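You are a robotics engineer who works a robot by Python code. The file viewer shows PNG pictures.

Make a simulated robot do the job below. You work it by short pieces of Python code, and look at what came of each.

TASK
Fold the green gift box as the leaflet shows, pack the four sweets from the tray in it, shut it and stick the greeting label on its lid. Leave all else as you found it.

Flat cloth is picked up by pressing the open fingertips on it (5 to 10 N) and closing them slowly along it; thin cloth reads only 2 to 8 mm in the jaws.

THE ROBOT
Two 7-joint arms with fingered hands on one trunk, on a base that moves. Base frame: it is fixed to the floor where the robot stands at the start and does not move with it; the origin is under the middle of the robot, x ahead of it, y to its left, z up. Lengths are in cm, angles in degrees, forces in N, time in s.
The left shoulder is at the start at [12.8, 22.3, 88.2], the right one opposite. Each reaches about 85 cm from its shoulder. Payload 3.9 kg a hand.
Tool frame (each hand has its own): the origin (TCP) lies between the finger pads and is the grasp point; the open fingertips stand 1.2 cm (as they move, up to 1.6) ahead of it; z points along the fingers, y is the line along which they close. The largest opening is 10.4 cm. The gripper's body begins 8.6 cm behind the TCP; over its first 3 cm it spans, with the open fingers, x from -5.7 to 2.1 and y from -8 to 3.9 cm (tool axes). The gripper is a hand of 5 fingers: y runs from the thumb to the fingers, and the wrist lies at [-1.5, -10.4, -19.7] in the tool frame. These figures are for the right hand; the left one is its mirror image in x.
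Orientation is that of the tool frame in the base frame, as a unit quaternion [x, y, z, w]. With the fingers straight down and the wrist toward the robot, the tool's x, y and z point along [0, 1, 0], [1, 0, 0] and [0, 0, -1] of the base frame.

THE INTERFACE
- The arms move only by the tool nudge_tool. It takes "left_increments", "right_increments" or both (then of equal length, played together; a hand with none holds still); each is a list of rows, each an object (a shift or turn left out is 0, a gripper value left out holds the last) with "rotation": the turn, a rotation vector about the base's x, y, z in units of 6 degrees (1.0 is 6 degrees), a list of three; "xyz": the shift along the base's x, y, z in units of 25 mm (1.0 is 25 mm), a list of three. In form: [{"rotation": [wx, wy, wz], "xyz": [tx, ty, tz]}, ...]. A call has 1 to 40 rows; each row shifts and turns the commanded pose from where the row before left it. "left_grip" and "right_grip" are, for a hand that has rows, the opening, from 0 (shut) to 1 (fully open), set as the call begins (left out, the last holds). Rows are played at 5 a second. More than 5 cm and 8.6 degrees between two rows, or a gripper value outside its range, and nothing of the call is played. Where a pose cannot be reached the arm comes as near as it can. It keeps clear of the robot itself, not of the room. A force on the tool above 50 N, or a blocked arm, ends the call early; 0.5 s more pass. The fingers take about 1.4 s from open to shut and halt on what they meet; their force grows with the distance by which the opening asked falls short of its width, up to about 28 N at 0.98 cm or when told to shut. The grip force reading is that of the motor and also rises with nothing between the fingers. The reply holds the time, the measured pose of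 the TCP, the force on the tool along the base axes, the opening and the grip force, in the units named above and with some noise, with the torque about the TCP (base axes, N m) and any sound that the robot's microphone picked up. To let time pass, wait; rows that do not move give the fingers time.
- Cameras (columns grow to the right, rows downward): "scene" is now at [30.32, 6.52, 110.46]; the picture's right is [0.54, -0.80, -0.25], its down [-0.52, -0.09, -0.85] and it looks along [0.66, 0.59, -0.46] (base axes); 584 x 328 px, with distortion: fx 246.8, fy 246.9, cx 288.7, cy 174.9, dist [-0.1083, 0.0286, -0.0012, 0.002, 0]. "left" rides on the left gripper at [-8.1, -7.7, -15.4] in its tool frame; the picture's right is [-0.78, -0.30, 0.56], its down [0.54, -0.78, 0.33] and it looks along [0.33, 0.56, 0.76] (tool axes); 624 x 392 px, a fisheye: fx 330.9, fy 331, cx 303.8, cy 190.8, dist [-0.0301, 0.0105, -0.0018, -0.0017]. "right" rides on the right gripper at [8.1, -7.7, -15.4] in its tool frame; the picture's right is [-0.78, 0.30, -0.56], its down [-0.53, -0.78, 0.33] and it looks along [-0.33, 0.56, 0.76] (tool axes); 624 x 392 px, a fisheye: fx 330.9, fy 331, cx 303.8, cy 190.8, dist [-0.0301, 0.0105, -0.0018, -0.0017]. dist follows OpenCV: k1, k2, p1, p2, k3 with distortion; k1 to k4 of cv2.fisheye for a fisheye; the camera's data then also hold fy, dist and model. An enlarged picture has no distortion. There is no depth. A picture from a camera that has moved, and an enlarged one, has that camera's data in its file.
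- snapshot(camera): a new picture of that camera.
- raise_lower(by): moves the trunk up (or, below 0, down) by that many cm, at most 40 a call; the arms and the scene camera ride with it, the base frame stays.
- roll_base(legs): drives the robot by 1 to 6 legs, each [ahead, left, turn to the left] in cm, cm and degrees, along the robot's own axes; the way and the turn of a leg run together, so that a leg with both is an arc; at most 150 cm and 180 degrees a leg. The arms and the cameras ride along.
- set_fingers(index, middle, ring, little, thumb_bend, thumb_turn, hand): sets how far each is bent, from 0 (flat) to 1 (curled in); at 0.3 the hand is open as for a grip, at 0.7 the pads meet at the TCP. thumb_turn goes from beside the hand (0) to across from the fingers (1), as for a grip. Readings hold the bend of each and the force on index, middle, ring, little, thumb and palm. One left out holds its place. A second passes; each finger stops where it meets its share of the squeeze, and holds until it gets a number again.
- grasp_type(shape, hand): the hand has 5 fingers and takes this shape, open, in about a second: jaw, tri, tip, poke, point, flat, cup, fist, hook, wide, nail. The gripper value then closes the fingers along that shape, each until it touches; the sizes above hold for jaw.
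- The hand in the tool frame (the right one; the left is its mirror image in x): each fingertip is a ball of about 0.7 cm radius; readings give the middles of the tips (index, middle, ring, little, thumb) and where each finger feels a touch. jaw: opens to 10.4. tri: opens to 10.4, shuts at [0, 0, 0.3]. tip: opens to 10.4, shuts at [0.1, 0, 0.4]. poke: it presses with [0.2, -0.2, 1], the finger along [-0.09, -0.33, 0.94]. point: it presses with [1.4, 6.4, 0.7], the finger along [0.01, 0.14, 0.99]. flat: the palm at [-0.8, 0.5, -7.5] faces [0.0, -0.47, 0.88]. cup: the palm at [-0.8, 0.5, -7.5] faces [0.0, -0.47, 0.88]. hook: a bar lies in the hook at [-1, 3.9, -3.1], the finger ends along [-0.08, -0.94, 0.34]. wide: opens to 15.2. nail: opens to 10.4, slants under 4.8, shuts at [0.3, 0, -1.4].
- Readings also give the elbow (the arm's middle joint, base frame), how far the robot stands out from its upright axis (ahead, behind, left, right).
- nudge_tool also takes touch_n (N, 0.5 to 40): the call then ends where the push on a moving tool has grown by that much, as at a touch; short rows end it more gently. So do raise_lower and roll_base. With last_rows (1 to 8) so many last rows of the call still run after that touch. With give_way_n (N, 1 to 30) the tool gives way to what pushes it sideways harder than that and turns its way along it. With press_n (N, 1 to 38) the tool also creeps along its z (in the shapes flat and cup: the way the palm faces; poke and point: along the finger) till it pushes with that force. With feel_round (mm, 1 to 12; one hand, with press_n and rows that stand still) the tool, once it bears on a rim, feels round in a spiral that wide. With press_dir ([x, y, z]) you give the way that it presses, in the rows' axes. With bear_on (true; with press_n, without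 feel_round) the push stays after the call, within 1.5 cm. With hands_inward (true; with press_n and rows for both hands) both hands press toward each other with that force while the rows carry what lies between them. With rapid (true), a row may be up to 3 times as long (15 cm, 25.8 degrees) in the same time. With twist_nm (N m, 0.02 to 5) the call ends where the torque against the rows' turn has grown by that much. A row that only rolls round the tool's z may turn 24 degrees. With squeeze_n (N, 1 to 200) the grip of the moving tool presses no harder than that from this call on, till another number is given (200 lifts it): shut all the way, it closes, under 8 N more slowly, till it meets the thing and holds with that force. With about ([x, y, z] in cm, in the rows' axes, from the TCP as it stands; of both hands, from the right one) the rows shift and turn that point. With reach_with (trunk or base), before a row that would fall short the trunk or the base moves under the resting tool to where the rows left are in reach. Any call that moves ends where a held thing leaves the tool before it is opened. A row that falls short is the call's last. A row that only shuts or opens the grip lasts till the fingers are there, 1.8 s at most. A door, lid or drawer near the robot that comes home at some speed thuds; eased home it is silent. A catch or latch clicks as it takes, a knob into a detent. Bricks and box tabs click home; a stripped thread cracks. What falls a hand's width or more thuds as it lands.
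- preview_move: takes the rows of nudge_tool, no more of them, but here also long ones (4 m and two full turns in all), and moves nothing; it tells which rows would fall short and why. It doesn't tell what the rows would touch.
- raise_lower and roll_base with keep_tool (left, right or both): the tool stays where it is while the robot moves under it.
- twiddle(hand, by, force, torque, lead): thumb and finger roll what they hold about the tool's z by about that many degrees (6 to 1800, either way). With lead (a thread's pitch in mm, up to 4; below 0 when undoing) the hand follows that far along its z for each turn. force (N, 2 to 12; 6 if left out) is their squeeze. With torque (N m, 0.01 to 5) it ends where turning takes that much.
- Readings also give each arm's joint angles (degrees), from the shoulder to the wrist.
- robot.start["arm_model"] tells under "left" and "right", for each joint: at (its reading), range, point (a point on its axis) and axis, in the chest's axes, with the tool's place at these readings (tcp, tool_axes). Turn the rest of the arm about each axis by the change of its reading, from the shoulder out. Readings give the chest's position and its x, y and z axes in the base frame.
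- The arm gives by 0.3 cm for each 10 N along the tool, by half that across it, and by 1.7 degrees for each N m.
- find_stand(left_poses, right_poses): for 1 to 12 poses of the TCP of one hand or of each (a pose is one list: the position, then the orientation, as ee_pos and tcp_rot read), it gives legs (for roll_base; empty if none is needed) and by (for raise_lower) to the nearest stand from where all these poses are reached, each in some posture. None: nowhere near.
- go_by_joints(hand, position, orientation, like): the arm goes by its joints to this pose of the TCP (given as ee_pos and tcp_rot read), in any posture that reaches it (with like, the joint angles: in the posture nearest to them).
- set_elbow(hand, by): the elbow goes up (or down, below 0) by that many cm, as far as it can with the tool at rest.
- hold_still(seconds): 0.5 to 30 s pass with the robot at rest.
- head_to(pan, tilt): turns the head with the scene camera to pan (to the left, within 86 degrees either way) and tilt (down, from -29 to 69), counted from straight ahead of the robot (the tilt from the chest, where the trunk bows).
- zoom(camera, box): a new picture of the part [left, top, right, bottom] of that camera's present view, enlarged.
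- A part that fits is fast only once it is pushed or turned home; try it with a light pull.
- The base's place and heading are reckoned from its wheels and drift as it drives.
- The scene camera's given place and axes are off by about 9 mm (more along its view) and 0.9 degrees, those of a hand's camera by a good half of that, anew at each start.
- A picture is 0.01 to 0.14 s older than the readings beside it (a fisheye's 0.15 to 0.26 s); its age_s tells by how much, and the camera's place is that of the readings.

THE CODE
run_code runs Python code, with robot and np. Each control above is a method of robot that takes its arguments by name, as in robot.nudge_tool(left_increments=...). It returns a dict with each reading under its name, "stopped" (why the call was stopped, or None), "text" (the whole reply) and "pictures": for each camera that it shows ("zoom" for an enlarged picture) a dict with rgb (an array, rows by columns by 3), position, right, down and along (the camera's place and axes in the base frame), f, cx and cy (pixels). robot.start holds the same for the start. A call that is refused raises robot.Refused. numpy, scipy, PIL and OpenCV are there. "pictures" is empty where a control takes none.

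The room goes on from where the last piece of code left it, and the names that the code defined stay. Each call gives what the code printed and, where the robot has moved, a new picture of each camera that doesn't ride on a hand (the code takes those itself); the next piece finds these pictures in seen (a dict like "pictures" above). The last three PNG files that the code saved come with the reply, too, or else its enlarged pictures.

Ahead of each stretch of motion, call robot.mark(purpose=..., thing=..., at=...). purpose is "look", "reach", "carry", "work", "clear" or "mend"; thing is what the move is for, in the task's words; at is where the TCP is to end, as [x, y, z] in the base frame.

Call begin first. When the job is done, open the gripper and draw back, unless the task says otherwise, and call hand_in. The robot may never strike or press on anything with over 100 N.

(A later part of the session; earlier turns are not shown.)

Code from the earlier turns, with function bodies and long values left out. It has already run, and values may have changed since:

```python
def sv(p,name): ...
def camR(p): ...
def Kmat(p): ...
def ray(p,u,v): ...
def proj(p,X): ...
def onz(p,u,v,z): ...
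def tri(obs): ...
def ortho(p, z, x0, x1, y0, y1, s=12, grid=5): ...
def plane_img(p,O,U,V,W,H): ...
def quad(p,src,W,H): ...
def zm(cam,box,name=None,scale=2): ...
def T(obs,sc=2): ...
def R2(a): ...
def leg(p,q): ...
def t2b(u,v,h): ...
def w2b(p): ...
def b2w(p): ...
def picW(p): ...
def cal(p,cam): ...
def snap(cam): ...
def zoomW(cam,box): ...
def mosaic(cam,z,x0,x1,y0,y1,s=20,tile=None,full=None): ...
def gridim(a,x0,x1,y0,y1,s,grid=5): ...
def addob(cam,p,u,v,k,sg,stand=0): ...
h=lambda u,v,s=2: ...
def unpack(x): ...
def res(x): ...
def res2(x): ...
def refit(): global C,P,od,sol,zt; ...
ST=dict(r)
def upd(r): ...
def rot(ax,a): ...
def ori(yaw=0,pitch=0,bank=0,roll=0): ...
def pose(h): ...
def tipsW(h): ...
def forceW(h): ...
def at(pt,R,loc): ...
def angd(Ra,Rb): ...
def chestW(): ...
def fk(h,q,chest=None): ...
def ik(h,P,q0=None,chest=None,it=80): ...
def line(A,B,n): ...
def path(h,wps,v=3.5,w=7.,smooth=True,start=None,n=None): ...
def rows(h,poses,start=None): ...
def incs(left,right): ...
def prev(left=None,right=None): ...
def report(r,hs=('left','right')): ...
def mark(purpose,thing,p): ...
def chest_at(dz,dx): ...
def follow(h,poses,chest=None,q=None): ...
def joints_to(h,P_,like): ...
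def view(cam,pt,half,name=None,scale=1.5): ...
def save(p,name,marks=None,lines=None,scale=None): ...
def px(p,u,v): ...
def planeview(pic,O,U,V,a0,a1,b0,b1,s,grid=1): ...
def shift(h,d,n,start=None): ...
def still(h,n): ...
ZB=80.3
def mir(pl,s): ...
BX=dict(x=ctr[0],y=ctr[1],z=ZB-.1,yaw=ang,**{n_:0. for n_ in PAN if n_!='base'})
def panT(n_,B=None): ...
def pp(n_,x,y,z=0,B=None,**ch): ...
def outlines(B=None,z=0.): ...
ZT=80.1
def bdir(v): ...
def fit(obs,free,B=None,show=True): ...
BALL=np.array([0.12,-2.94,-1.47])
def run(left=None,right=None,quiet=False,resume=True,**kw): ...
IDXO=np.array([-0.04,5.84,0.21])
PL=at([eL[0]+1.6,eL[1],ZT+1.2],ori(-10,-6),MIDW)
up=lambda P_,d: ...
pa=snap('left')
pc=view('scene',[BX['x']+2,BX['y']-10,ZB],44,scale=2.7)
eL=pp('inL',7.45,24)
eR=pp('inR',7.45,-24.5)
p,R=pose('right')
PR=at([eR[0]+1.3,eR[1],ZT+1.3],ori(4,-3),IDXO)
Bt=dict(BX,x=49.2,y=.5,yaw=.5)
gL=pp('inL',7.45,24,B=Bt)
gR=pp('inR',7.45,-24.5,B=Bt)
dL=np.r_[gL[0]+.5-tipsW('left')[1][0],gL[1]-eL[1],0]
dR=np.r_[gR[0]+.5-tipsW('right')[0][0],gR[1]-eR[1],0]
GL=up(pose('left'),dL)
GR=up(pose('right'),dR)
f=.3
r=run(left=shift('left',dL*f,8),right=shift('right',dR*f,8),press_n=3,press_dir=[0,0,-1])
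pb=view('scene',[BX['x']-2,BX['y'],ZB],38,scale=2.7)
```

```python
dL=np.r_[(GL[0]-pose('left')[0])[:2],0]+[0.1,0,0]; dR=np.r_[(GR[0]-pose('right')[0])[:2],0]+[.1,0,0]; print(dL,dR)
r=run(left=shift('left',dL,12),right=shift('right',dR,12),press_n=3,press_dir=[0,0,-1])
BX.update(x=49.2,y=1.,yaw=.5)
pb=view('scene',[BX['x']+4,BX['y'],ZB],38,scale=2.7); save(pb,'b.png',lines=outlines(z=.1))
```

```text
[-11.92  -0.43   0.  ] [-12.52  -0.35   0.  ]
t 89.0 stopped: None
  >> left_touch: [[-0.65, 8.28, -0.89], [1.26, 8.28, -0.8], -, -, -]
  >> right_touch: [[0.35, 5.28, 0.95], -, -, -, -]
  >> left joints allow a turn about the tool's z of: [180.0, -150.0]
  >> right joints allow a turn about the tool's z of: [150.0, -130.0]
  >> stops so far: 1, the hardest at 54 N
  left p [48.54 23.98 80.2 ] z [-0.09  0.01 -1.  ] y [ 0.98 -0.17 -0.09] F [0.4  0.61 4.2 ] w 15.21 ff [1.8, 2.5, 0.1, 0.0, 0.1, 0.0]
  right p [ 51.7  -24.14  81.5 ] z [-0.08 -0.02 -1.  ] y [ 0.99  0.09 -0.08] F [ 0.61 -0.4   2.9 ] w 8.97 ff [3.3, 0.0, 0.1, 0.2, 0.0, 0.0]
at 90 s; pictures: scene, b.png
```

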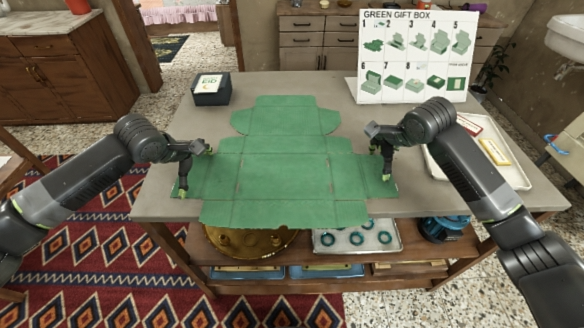

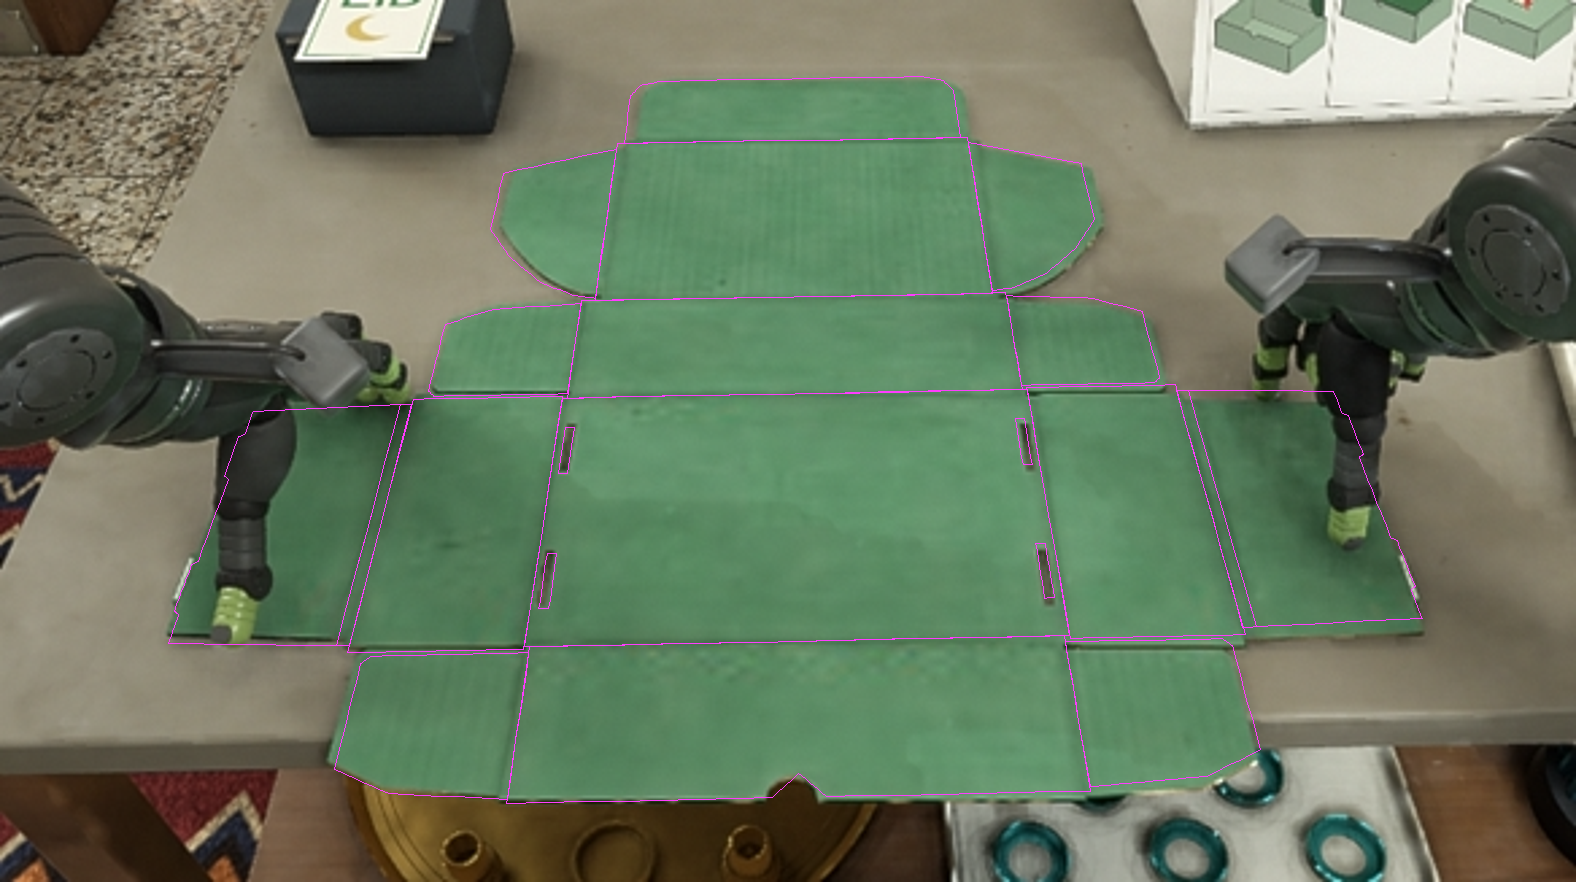

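```python
fit([(px(pb,1026,446),'base',4.15,-11.52,.1),(px(pb,1046,578),'base',-4.15,-11.52,.1),(px(pb,567,447),'base',4.15,11.52,.1),(px(pb,547,578),'base',-4.15,11.52,.1),(px(pb,1423,631),'inR',-7.3,-28.1,.1),(px(pb,168,633),'inL',-7.3,28.1,.1)],['x','y','yaw'])
HL=(np.array([BX['x']+1.5,BX['y']+4.5,82.3]),ori(-80,0.5))
Pw=at([31.2,-7,78.9],ori(0,34),BALL); Pu=at([35.2,-7,78.7],ori(0,34),BALL)
pl=path('left',[up(pose('left'),[0,0,2]),(np.array([50,14,85.]),ori(-50,0)),HL],n=24,v=3)
pr=path('right',[up(pose('right'),[0,0,2]),at([36,-13,85],ori(2,20),BALL),at([31,-8,81.5],ori(0,32),BALL),Pw],n=24,v=3)
prev(left=pl,right=pr)
mark('reach','green gift box: front wall',Pu[0])
r=run(left=pl,right=pr,left_grip=.6,right_grip=.42)
assert not r['stopped']
print(ST['left_fingertips'],ST['right_fingertips'][4],tipsW('right')[[0,4]],Pw[0])
```

```text
{'x': 49.09, 'y': 1.0, 'yaw': -0.79} res [0.02 0.12 0.11 0.03 0.03 0.04]
PREVIEW every row is in reach
left fingertips at the last pose, as now bent (base frame): [[92.0, 13.4, 83.6], [91.2, 14.9, 83.4], [90.4, 16.4, 83.7], [89.2, 17.8, 85.9], [76.9, 6.2, 83.8]]
right fingertips at the last pose, as now bent (base frame): [[99.9, 2.7, 81.5], [103.0, -4.0, 82.9], [104.7, -4.2, 83.4], [105.9, -4.3, 83.9], [102.7, -6.0, 75.8]]
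t 98.6 stopped: None
  >> left joints allow a turn about the tool's z of: [80.0, -220.0]
  >> right joints allow a turn about the tool's z of: [70.0, -330.0]
  >> stops so far: 1, the hardest at 54 N
  left p [50.33  5.61 82.03] z [-0.    0.01 -1.  ] y [ 0.18 -0.98 -0.01] F [-0.17  0.79  1.6 ] w 8.93 ff [0.0, 0.0, 0.1, 0.0, 0.0, 0.1]
  right p [34.21 -7.14 79.19] z [ 0.55  0.   -0.83] y [ 0.83 -0.    0.55] F [-0.34 -0.41 -0.2 ] w 4.34 ff [0.1, 0.1, 0.0, 0.0, 0.1, 0.0]
[[-0.63, 5.34, 0.34], [1.05, 5.32, 0.33], [2.68, 5.32, -0.02], [4.24, 5.19, -1.56], [-0.02, -5.28, 0.32]] [0.09, -2.89, -1.5] [[35.86 -6.92 81.97]
 [30.97 -7.05 78.85]] [34.46 -7.12 79.33]
at 99 s; pictures: scene
```

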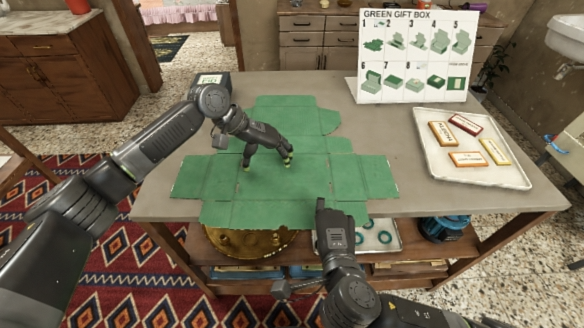

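```python
mark('work','green gift box: hold the base down',HL[0]-[0,0,1.2])
r=run(left=shift('left',[0,0,-.7],2)+[up(pose('left'),[0,0,-.7])],press_n=10,bear_on=True,quiet=True)
print(forceW('left'),ST['left_finger forces'])
Rf=ori(0,34)
def fw(a,rho=5.9,y=-8.,off=.88): return pp('front',-7.87-rho,y,-off,front=a)
arc=[at(fw(a),Rf,BALL) for a in np.arange(-6,111,7.7)]
P0=path('right',[at(fw(-6.5,6.1),Rf,BALL)],v=1.5,smooth=False)+arc
mark('work','green gift box: fold the front wall up',arc[-1][0])
r=run(right=P0+[arc[-1]]*3)
BX['front']=109.5
pa=snap('left'); pb=snap('right')
save(pa,'a.png',lines=outlines(),scale=2);save(pb,'b.png',lines=outlines(),scale=2)
```

```text
[-0.75  1.6  13.7 ] [0.0, 13.3, 0.0, 0.0, 1.1, 0.0]
t 104.5 stopped: None
  >> left_mean force: [-2.32, 3.05, 8.12]
  >> left_still pressing with: 10
  >> left_touch: [[-0.74, 5.41, 1.02], [0.77, 5.32, 1.17], -, -, [0.09, -5.15, 0.91]]
  >> right_mean force: [4.14, -3.31, -2.63]
  >> right_touch: [-, -, -, -, [0.64, -2.49, -0.77]]
  >> right joints allow a turn about the tool's z of: [70.0, -310.0]
  >> stops so far: 1, the hardest at 54 N
  right p [45.63 -7.15 86.5 ] z [ 0.56 -0.01 -0.83] y [0.83 0.   0.56] F [-2.98 -2.09 -2.9 ] w 4.39 ff [0.0, 0.1, 0.0, 0.0, 5.2, 0.0]
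at 105 s; pictures: scene, a.png, b.png
```

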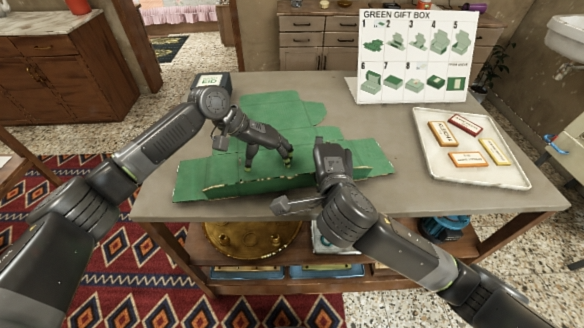

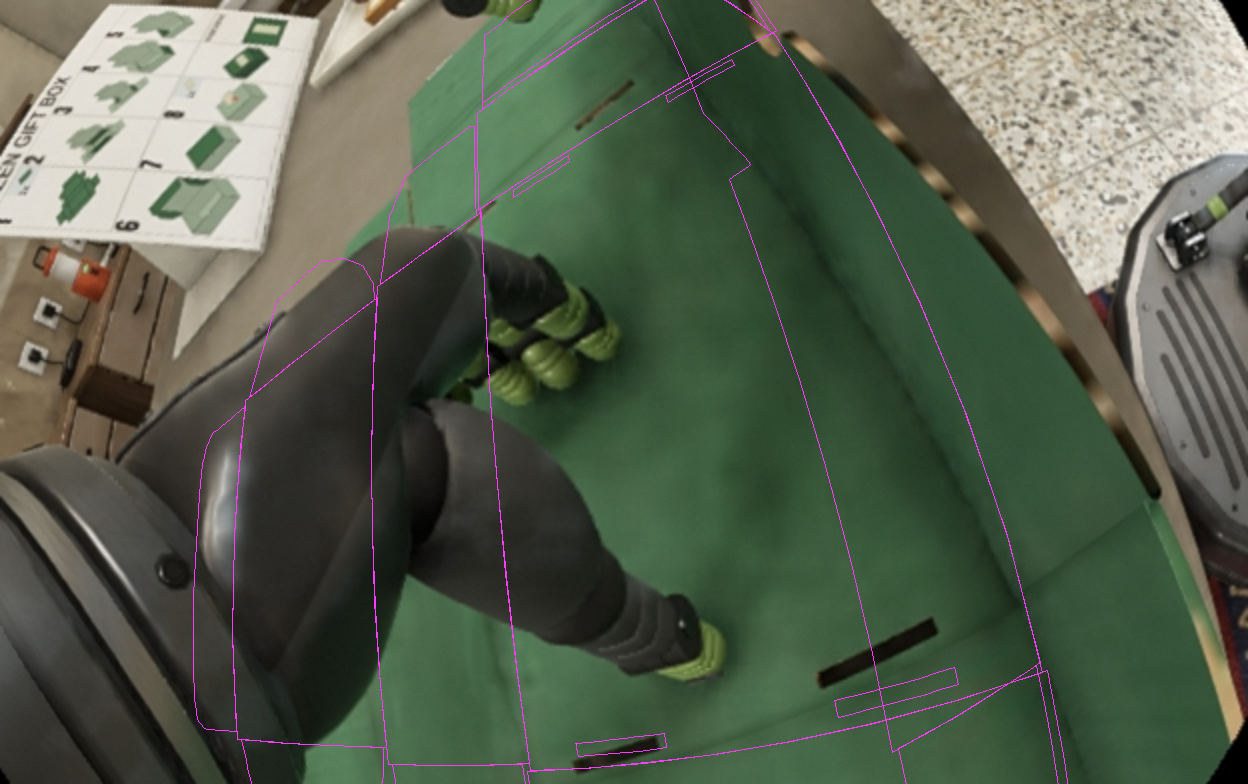

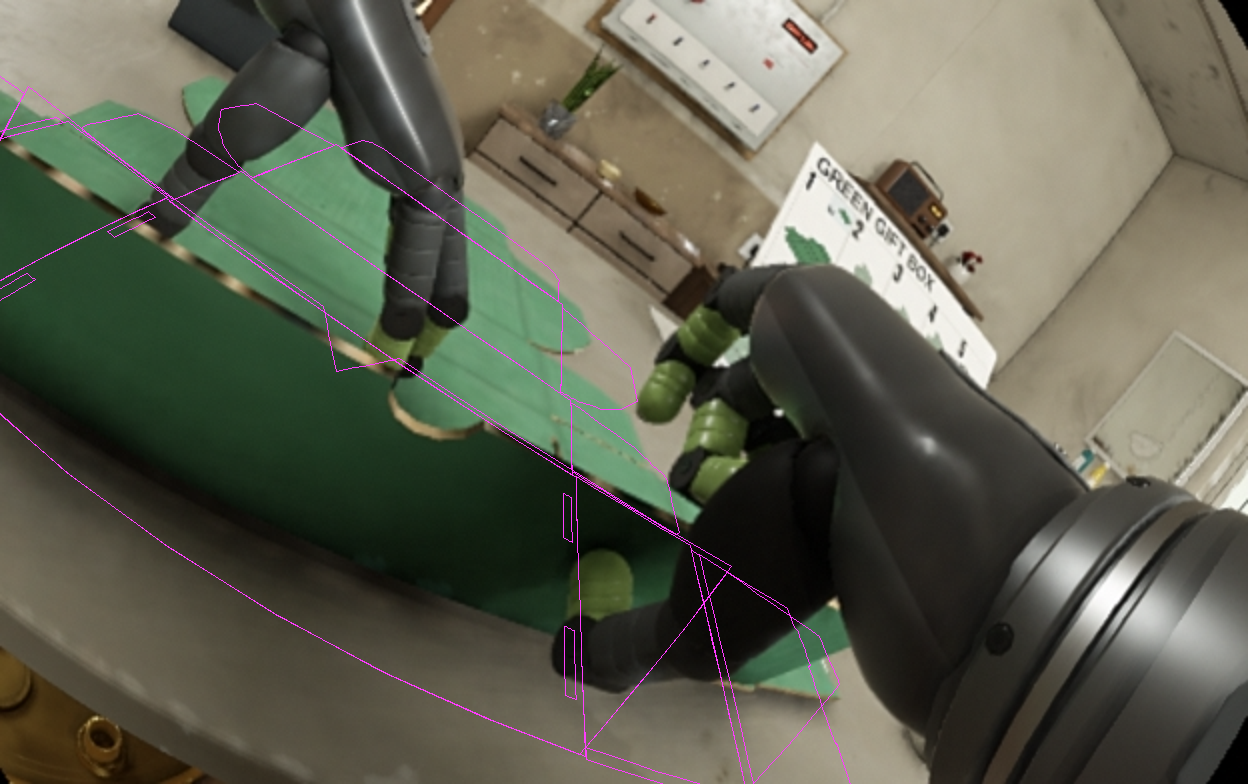

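```python
BX['front']=70
fit([(px(pa,877,653),'base',-4.15,11.52,.1),(px(pa,617,753),'base',4.15,11.52,.1),(px(pa,604,105),'base',-4.15,-11.52,.1),(px(pa,1146,501),'front',-15.6,11.9,.1),(px(pb,395,380),'front',-15.6,1.1,0),(px(pb,486,424),'front',-15.6,-1.1,0)],['x','y','yaw','front'])
pc=view('scene',[BX['x']+4,BX['y'],ZB],38,scale=2.7); save(pc,'c.png',lines=outlines())
print(tipsW('left'),tipsW('right')[4])
```

```text
{'x': 51.25, 'y': 0.53, 'yaw': 9.81, 'front': 78.12} res [0.28 0.16 0.6  0.53 0.32 0.39]
[[50.96  0.2  81.42]
 [52.75  0.52 81.47]
 [54.18  0.66 81.82]
 [55.69  1.06 83.37]
 [49.87 10.58 81.29]] [42.31 -6.97 86.04]
at 105 s; pictures: c.png
```

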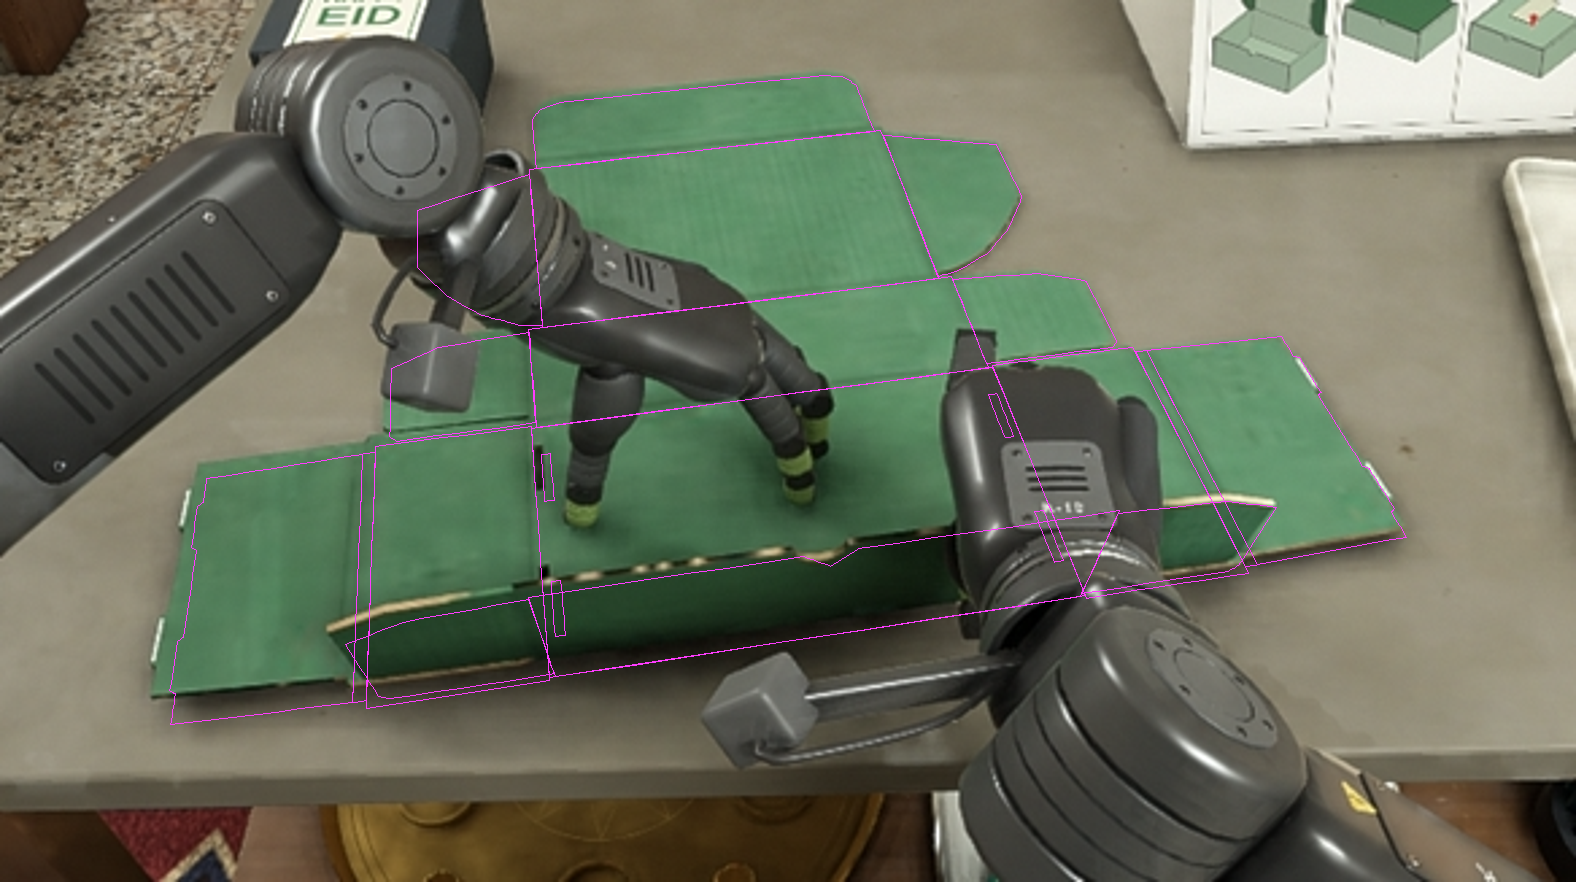

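```python
p,R=pose('left')
mark('work','green gift box: hold the base down',p)
r=run(left=[(p+[0,0,-.2],R@rot('x',-.7)),(p+[0,0,-.5],R@rot('x',-1.4))]+[(p+[0,0,-.5],R@rot('x',-1.4))]*3,press_n=24,bear_on=True)
pa=snap('left'); pb=snap('right'); save(pa,'a.png',lines=outlines(),scale=2);save(pb,'b.png',lines=outlines(),scale=2)
print(forceW('right'),tipsW('right')[4])
```

```text
t 105.9 stopped: None
  >> left_mean force: [0.31, 2.12, 22.73]
  >> left_still pressing with: 24
  >> left_touch: [-, [0.73, 5.24, 1.09], -, -, [-0.13, -5.98, 0.93]]
  >> right_mean force: [1.73, -3.44, -2.22]
  >> right_touch: [-, -, -, -, [0.71, -2.42, -0.9]]
  >> left joints allow a turn about the tool's z of: [80.0, -220.0]
  >> stops so far: 1, the hardest at 54 N
  left p [50.54  5.17 81.25] z [ 0.02 -0.02 -1.  ] y [ 0.17 -0.98  0.02] F [ 1.88 -1.02 25.  ] w 8.93 ff [0.1, 9.8, 0.0, 0.1, 14.4, 0.0]
[-4.66  0.87 -1.5 ] [42.3  -6.99 86.17]
at 106 s; pictures: scene, a.png, b.png
```

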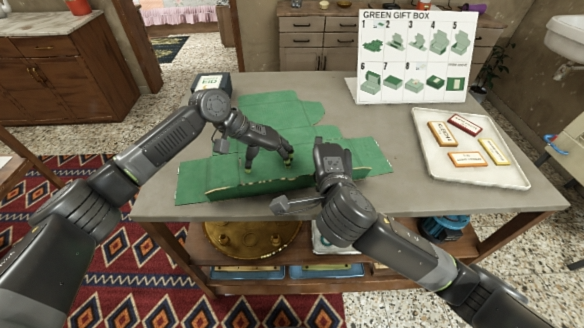

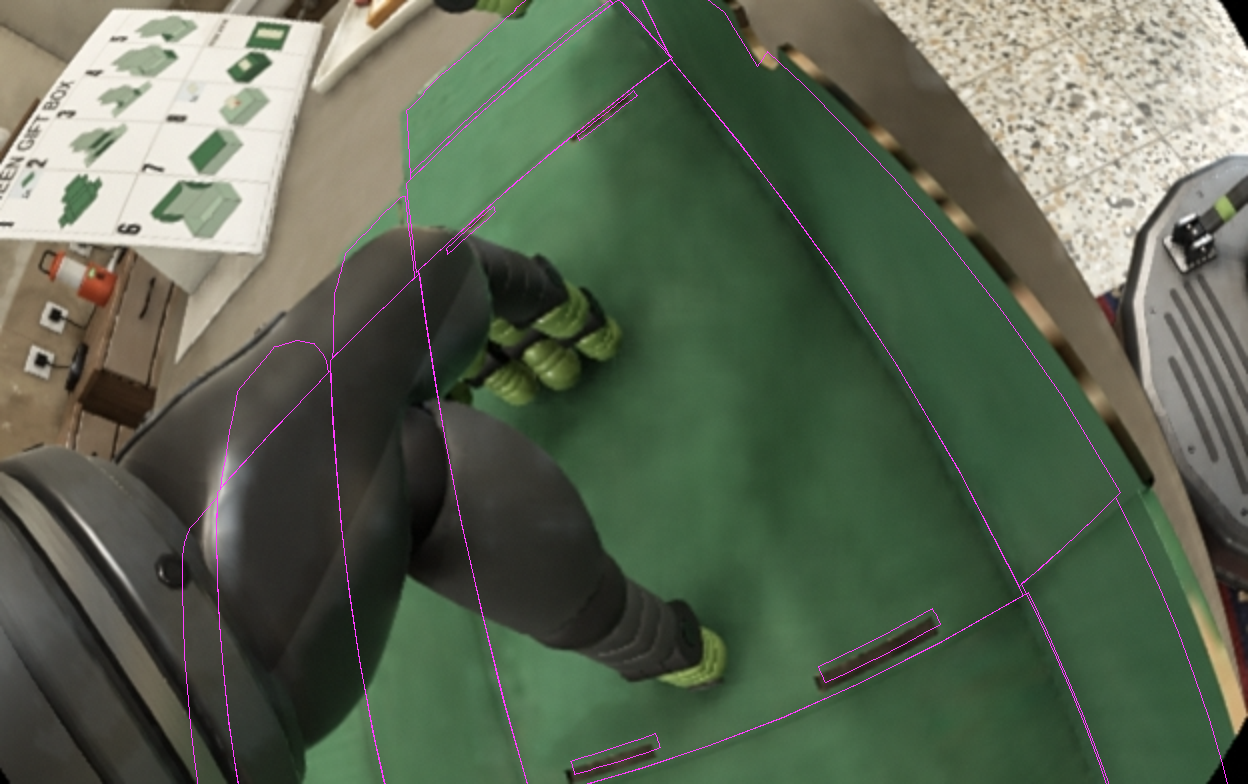

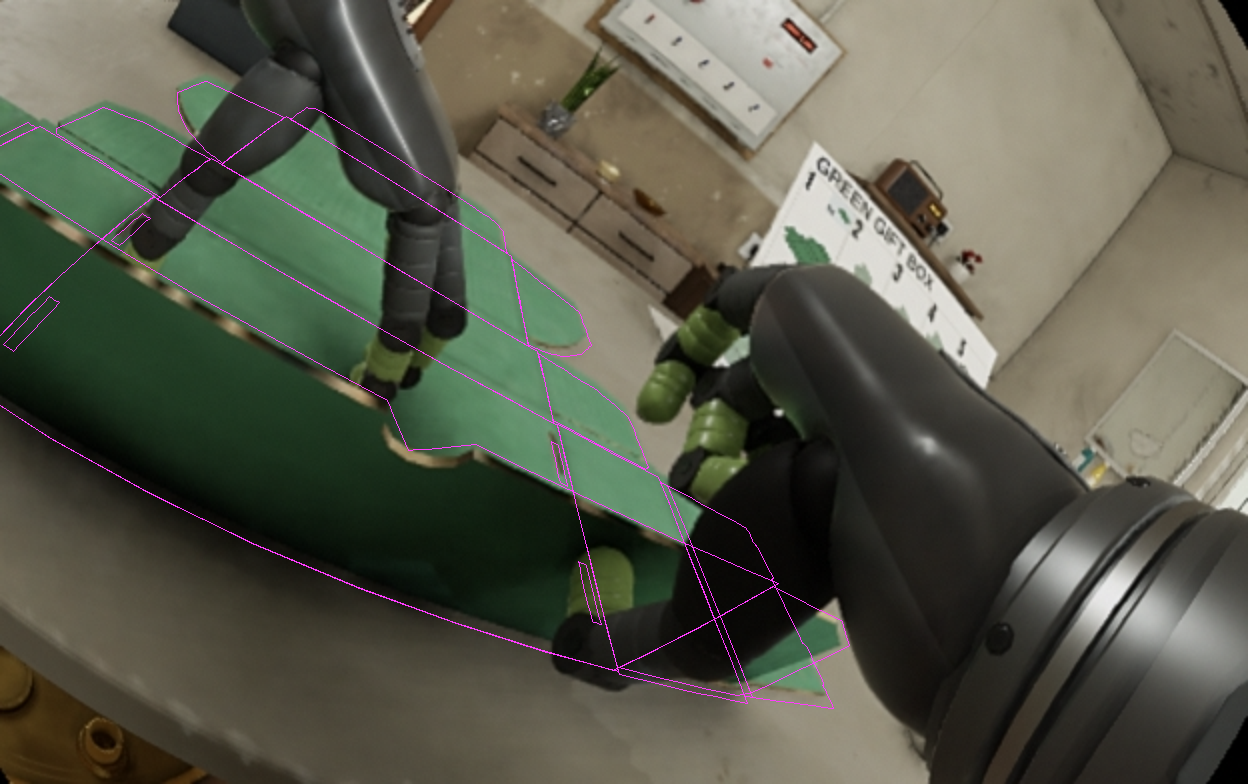

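```python
fit([(px(pa,877,652),'base',-4.15,11.52,.1),(px(pa,614,761),'base',4.15,11.52,.1),(px(pa,603,117),'base',-4.15,-11.52,.1),(px(pa,1143,489),'front',-15.6,11.9,.1),(px(pb,385,405),'front',-15.6,1.1,0),(px(pb,476,452),'front',-15.6,-1.1,0)],['x','y','yaw','front'])
Rf=ori(5,34)
arc=[at(fw(a,6.0,-5.6),Rf,BALL) for a in np.linspace(82,121,7)]
mark('work','green gift box: fold the front wall up',arc[-1][0])
r=run(right=arc+[arc[-1]]*3)
pa=snap('left'); pb=snap('right'); BX['front']=120; save(pa,'a.png',lines=outlines(),scale=2)
back=[at(fw(a,6.0,-5.6),Rf,BALL) for a in np.linspace(112,70,5)]
r=run(right=back+[back[-1]]*2)
pb=snap('left'); BX['front']=90; save(pb,'b.png',lines=outlines(),scale=2)
pc=snap('right'); save(pc,'c.png',lines=outlines(),scale=2)
```

```text
{'x': 51.34, 'y': 0.66, 'yaw': 10.2, 'front': 75.51} res [0.06 0.03 0.11 0.14 0.09 0.08]
t 107.9 stopped: None
  >> left_mean force: [0.31, 2.52, 24.36]
  >> left_still pressing with: 24
  >> left_touch: [-, [0.8, 5.2, 1.13], -, -, [-0.07, -6.08, 0.94]]
  >> right_mean force: [2.1, -3.25, 0.42]
  >> right_touch: [-, -, -, -, [-0.24, -2.35, -0.71]]
  >> right joints allow a turn about the tool's z of: [80.0, -290.0]
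  >> stops so far: 1, the hardest at 54 N
  right p [50.2  -5.81 86.58] z [ 0.56  0.05 -0.83] y [0.83 0.07 0.56] F [-3.75 -1.53  0.9 ] w 4.41 ff [0.1, 0.0, 0.1, 0.0, 3.8, 0.0]
t 110.1 stopped: None
  >> left_mean force: [0.42, 1.98, 23.69]
  >> left_still pressing with: 24
  >> left_touch: [-, [0.73, 5.26, 1.16], -, -, [-0.11, -6.15, 0.87]]
  >> right_mean force: [0.05, 0.16, 0.37]
  >> right joints allow a turn about the tool's z of: [80.0, -310.0]
  >> stops so far: 1, the hardest at 54 N
  right p [44.95 -6.41 85.57] z [ 0.56  0.05 -0.83] y [0.83 0.07 0.56] F [0.21 0.67 0.3 ] w 4.38 ff [0.1, 0.2, 0.0, 0.0, 0.0, 0.0]
at 110 s; pictures: scene, a.png, b.png, c.png
```

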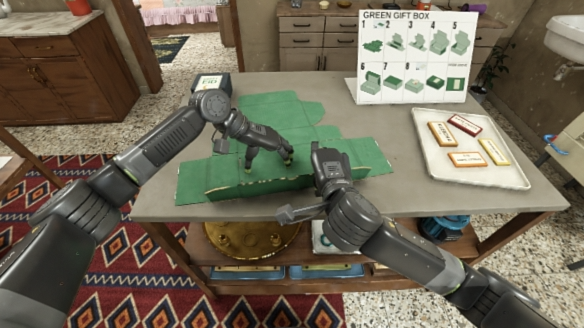

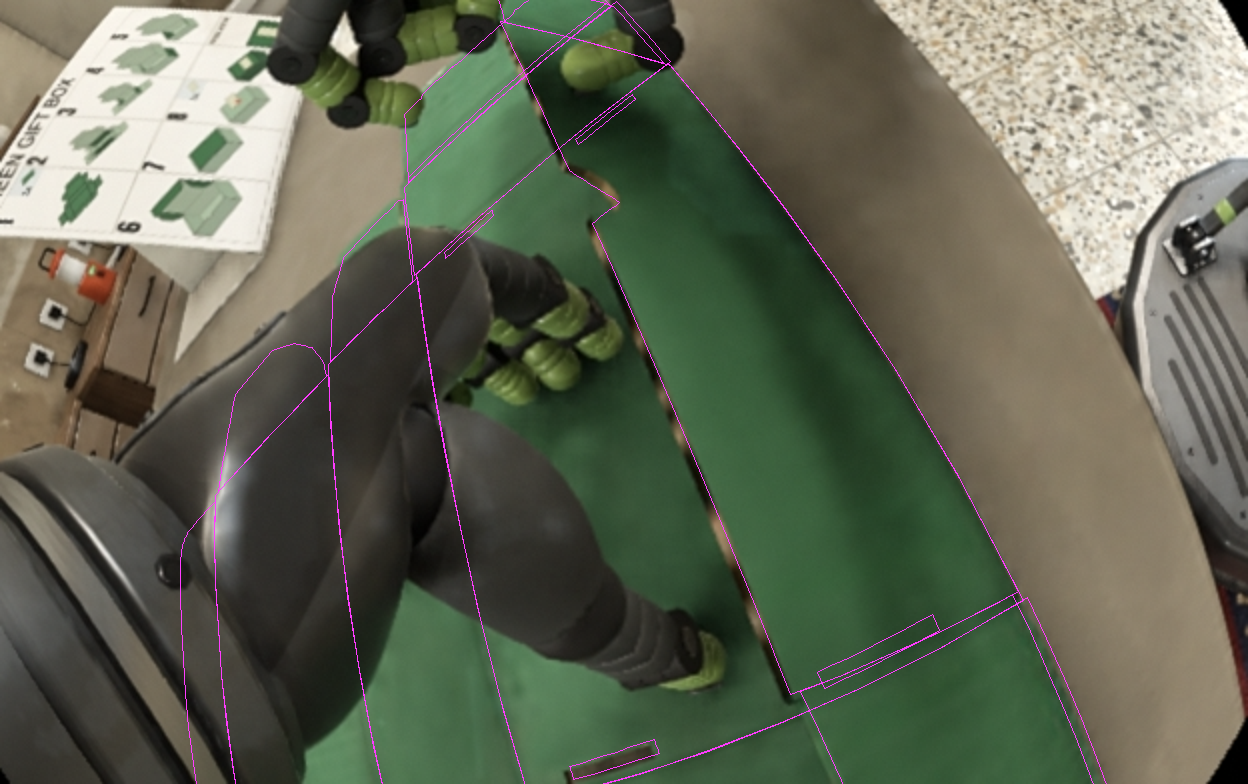

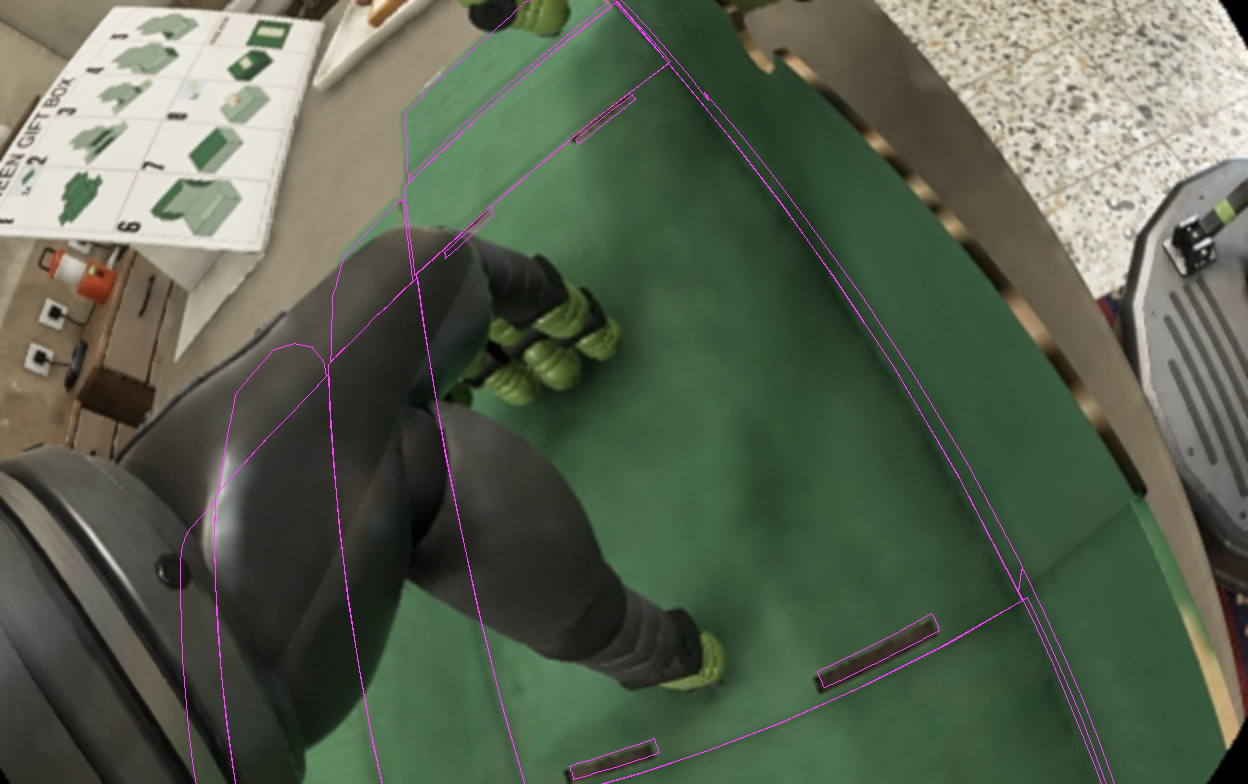

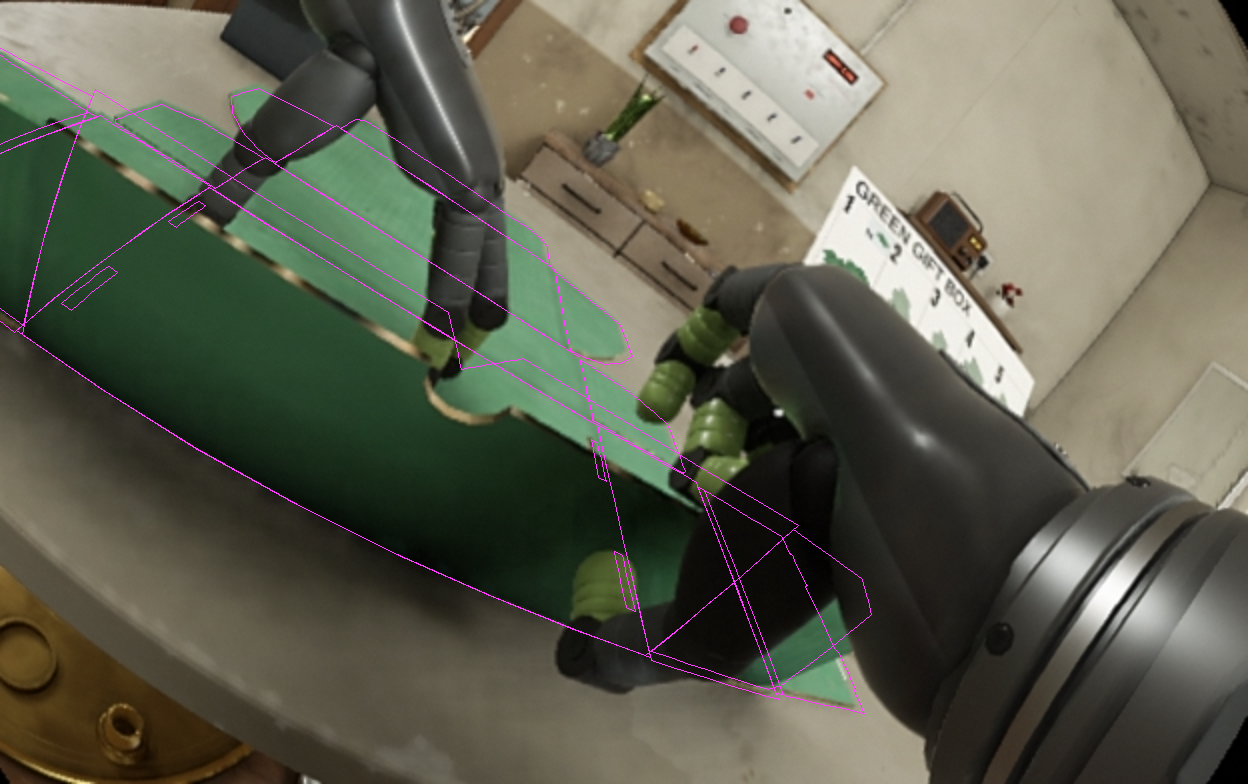

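```python
fit([(px(pb,1133,497),'front',-15.6,11.9,.1),(px(pc,428,360),'front',-15.6,1.1,0),(px(pc,513,410),'front',-15.6,-1.1,0),(px(pc,52,122),'front',-15.6,11.9,0)],['front'])
arc=[at(fw(a,6.0,-5.8),Rf,BALL) for a in np.linspace(80,136,8)]
back=[at(fw(a,6.0,-5.8),Rf,BALL) for a in np.linspace(126,76,5)]
r=run(right=arc+[arc[-1]]*2+back+[back[-1]])
pb=snap('left'); BX['front']=90; save(pb,'b.png',lines=outlines(),scale=2)
pc=snap('right'); save(pc,'c.png',lines=outlines(),scale=2)
```

```text
{'front': 75.42} res [0.09 0.16 0.15 0.28]
t 113.4 stopped: None
  >> left_still pressing with: 24
  >> left_touch: [-, [0.82, 5.15, 1.09], -, -, [-0.05, -6.11, 0.91]]
  >> right joints allow a turn about the tool's z of: [80.0, -310.0]
  >> stops so far: 1, the hardest at 54 N
  right p [45.58 -6.75 86.31] z [ 0.56  0.05 -0.83] y [0.82 0.07 0.56] F [-0.28 -0.54 -0.2 ] w 4.4 ff [0.1, 0.1, 0.0, 0.0, 0.0, 0.1]
at 113 s; pictures: scene, b.png, c.png
```

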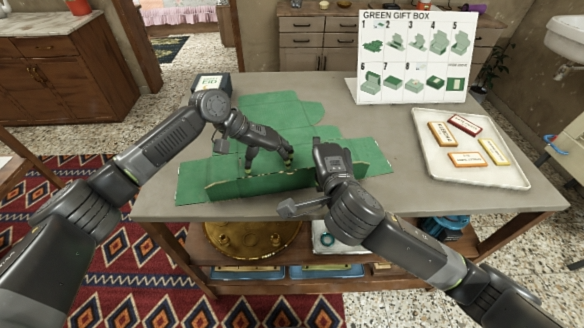

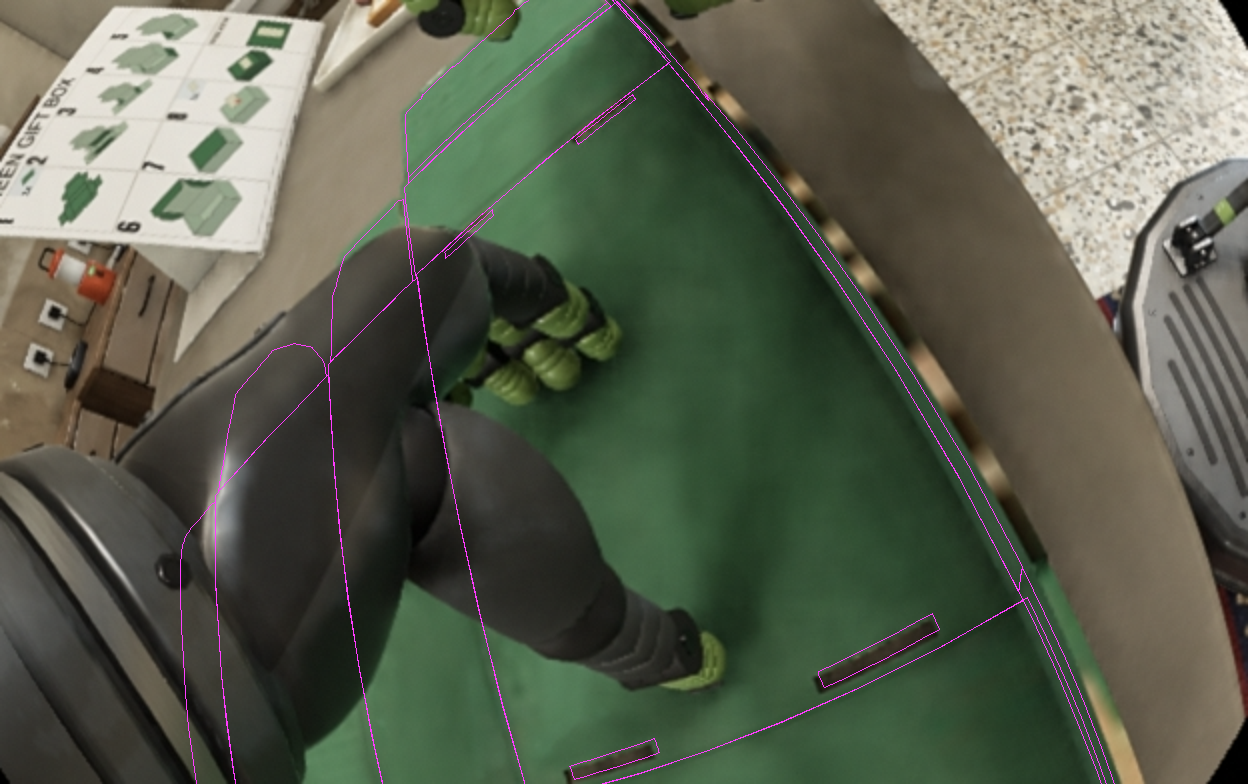

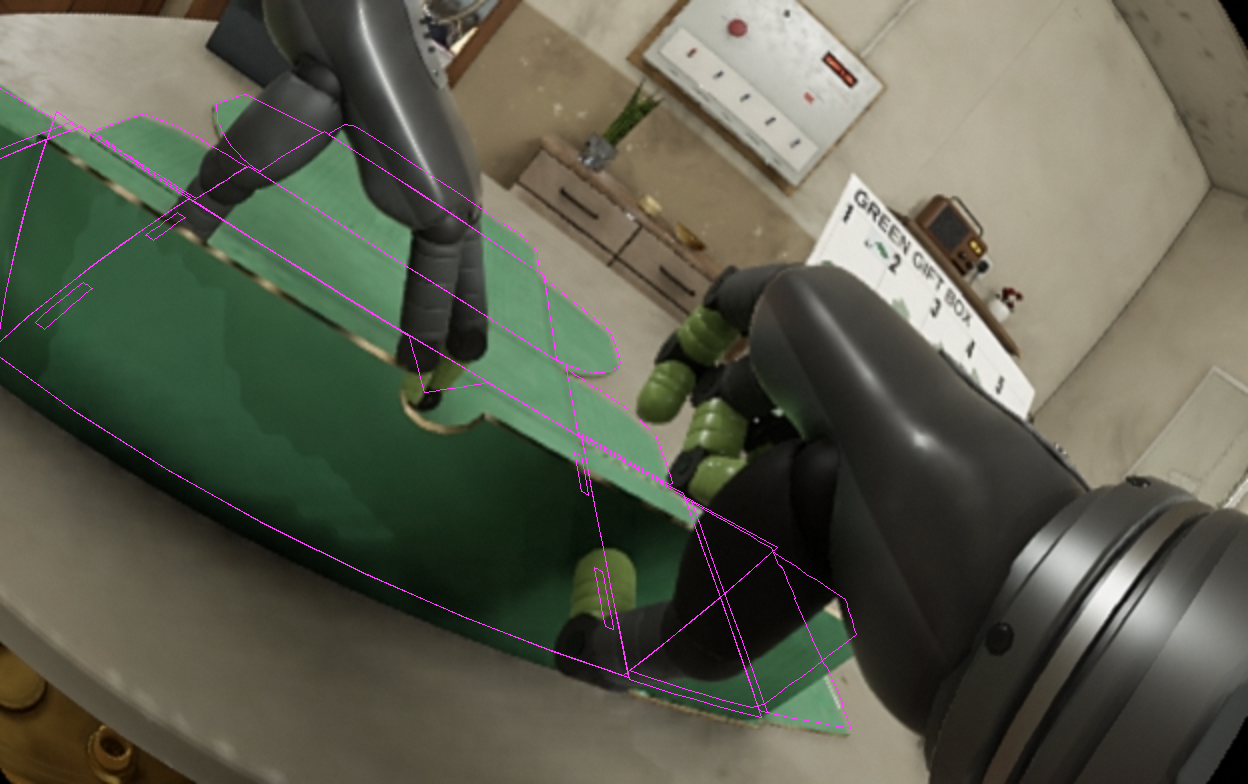

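```python
fit([(px(pb,1034,564),'front',-15.6,11.9,.1),(px(pc,403,366),'front',-15.6,1.1,0),(px(pc,486,415),'front',-15.6,-1.1,0),(px(pc,42,137),'front',-15.6,11.9,0)],['front'])
PG=(pp('front',-7.87-5.2,-3.0),ori(BX['yaw'],3)); print(PG[0])
PLw=(np.array([58,30,84.]),ori(-80,18))
pl=path('left',[up(pose('left'),[.5,0,3.5]),(np.array([55,18,86.5]),ori(-80,8)),PLw],n=16)
pr=path('right',[up(pose('right'),[-.5,0,3.5]),up(PG,[0,0,5.5])],n=16)
prev(left=pl,right=pr)
IDXF=np.array([-.8,10.2,-2.2])
Bt=dict(BX,x=48.,y=3.,yaw=1.)
c,Rc=chestW(); print(c,ST['robot x, y, heading'],b2w(list(ST['robot x, y, heading'][:2])+[0]),ST['trunk travel left (down, up)'])
def rw(a,s=8.6,y=9.,off=.9,B=None): return pp('rear',7.87+s,y,-off,B=B,rear=a)
T_={'insert':('left',at(pp('base',16.5,9,1.6,B=Bt),ori(-80,26),IDXF)),'mid':('left',at(rw(80,B=Bt),ori(-95,15),IDXF)),'end':('left',at(rw(138,B=Bt),ori(-95,10),IDXF)),
 'pinch':('right',PG),'lifted':('right',(pp('front',-13,-3,B=Bt)+[1.5,0,11],ori(0,-10))),'flat hold':('right',at(pp('base',-2.6,-5,.8,B=Bt),ori(90,27),IDXF*[-1,1,1]))}
for dz,dx in((-8,4),(-12,5),(-15,5)):
    ch=chest_at(dz,dx); print(dz,dx,ch[0])
    for k,(h_,P_) in T_.items():
        q,e,ea,J=follow(h_,path(h_,[P_]),ch)[-1]; print('   %-10s'%k,'err %.1f %.0f'%(e,ea),np.round(q).astype(int),'elbow',np.round(J[3]),'wrist',np.round(J[5]))
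```

```text
{'front': 84.76} res [0.46 0.33 0.37 0.46]
[43.62 -3.79 85.41]
PREVIEW every row is in reach
left fingertips at the last pose, as now bent (base frame): [[63.1, 11.3, 83.7], [62.2, 12.8, 83.8], [61.6, 14.2, 84.1], [60.3, 15.3, 85.6], [53.8, 7.2, 80.6]]
right fingertips at the last pose, as now bent (base frame): [[93.8, 8.8, 92.4], [96.4, 6.3, 95.6], [97.9, 6.7, 96.4], [99.0, 7.1, 97.0], [96.7, 3.7, 92.2]]
[ -5.95  -0.25 109.71] [106.12, -40.17, 107.8] [-4.03  0.07  0.  ] [-20.9, 18.2]
-8 4 [  5.08  -0.07 109.13]
   insert     err 0.0 0 [ 58  30 -32  49 105 -80 -86] elbow [32. 38. 90.] wrist [62. 39. 89.]
   mid        err 0.0 0 [ 71  39 -49  62 112 -89 -79] elbow [33. 42. 97.] wrist [ 63.  36. 100.]
   end        err 0.0 0 [ 63  52 -50  89 112 -80 -68] elbow [27. 47. 96.] wrist [ 54.  35. 100.]
   pinch      err 1.5 4 [  35    1  -38  134   -3 -115   27] elbow [ 25. -22.  79.] wrist [ 33.  -7. 105.]
   lifted     err 20.5 45 [  51  -23  -23  123  -72 -115  -27] elbow [30. -9. 87.] wrist [ 37.  -5. 116.]
   flat hold  err 0.0 0 [  84   53 -108   98  -21   35   78] elbow [ 29. -48. 102.] wrist [ 48. -28.  87.]
-12 5 [  7.98  -0.07 104.75]
   insert     err 0.0 0 [ 59  37 -32  66 109 -78 -75] elbow [32. 41. 86.] wrist [62. 39. 89.]
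   mid        err 0.0 0 [ 76  45 -49  73 115 -88 -71] elbow [34. 44. 94.] wrist [ 63.  36. 100.]
   end        err 0.0 0 [ 69  58 -49  97 115 -81 -62] elbow [28. 49. 94.] wrist [ 54.  35. 100.]
   pinch      err 3.5 9 [  29  -23  -29  139  -34 -115   -9] elbow [22. -9. 75.] wrist [ 33.  -8. 103.]
   lifted     err 26.8 69 [  71  -23  -23  115 -105 -115  -50] elbow [38. -9. 89.] wrist [ 39.  -3. 119.]
   flat hold  err 0.0 0 [ 43  51 -43 109 111 -57 -63] elbow [ 24. -47.  85.] wrist [ 48. -28.  87.]
-15 5 [  9.41  -0.07 101.46]
   insert     err 0.0 0 [ 62  41 -32  73 110 -77 -70] elbow [33. 43. 84.] wrist [62. 39. 89.]
   mid        err 0.0 0 [ 81  47 -49  78 118 -89 -66] elbow [35. 45. 92.] wrist [ 63.  36. 100.]
   end        err 0.0 0 [ 75  60 -48 101 118 -82 -58] elbow [29. 50. 92.] wrist [ 54.  35. 100.]
   pinch      err 8.5 21 [  39  -23  -30  141  -45 -115  -19] elbow [26. -9. 73.] wrist [ 33.  -8. 103.]
   lifted     err 29.6 78 [  89  -23  -16  106 -124 -115  -64] elbow [42. -9. 93.] wrist [ 42.  -4. 123.]
   flat hold  err 0.0 0 [ 42  50 -33 115 107 -62 -55] elbow [ 25. -47.  81.] wrist [ 48. -28.  87.]
at 113 s; pictures: scene
```

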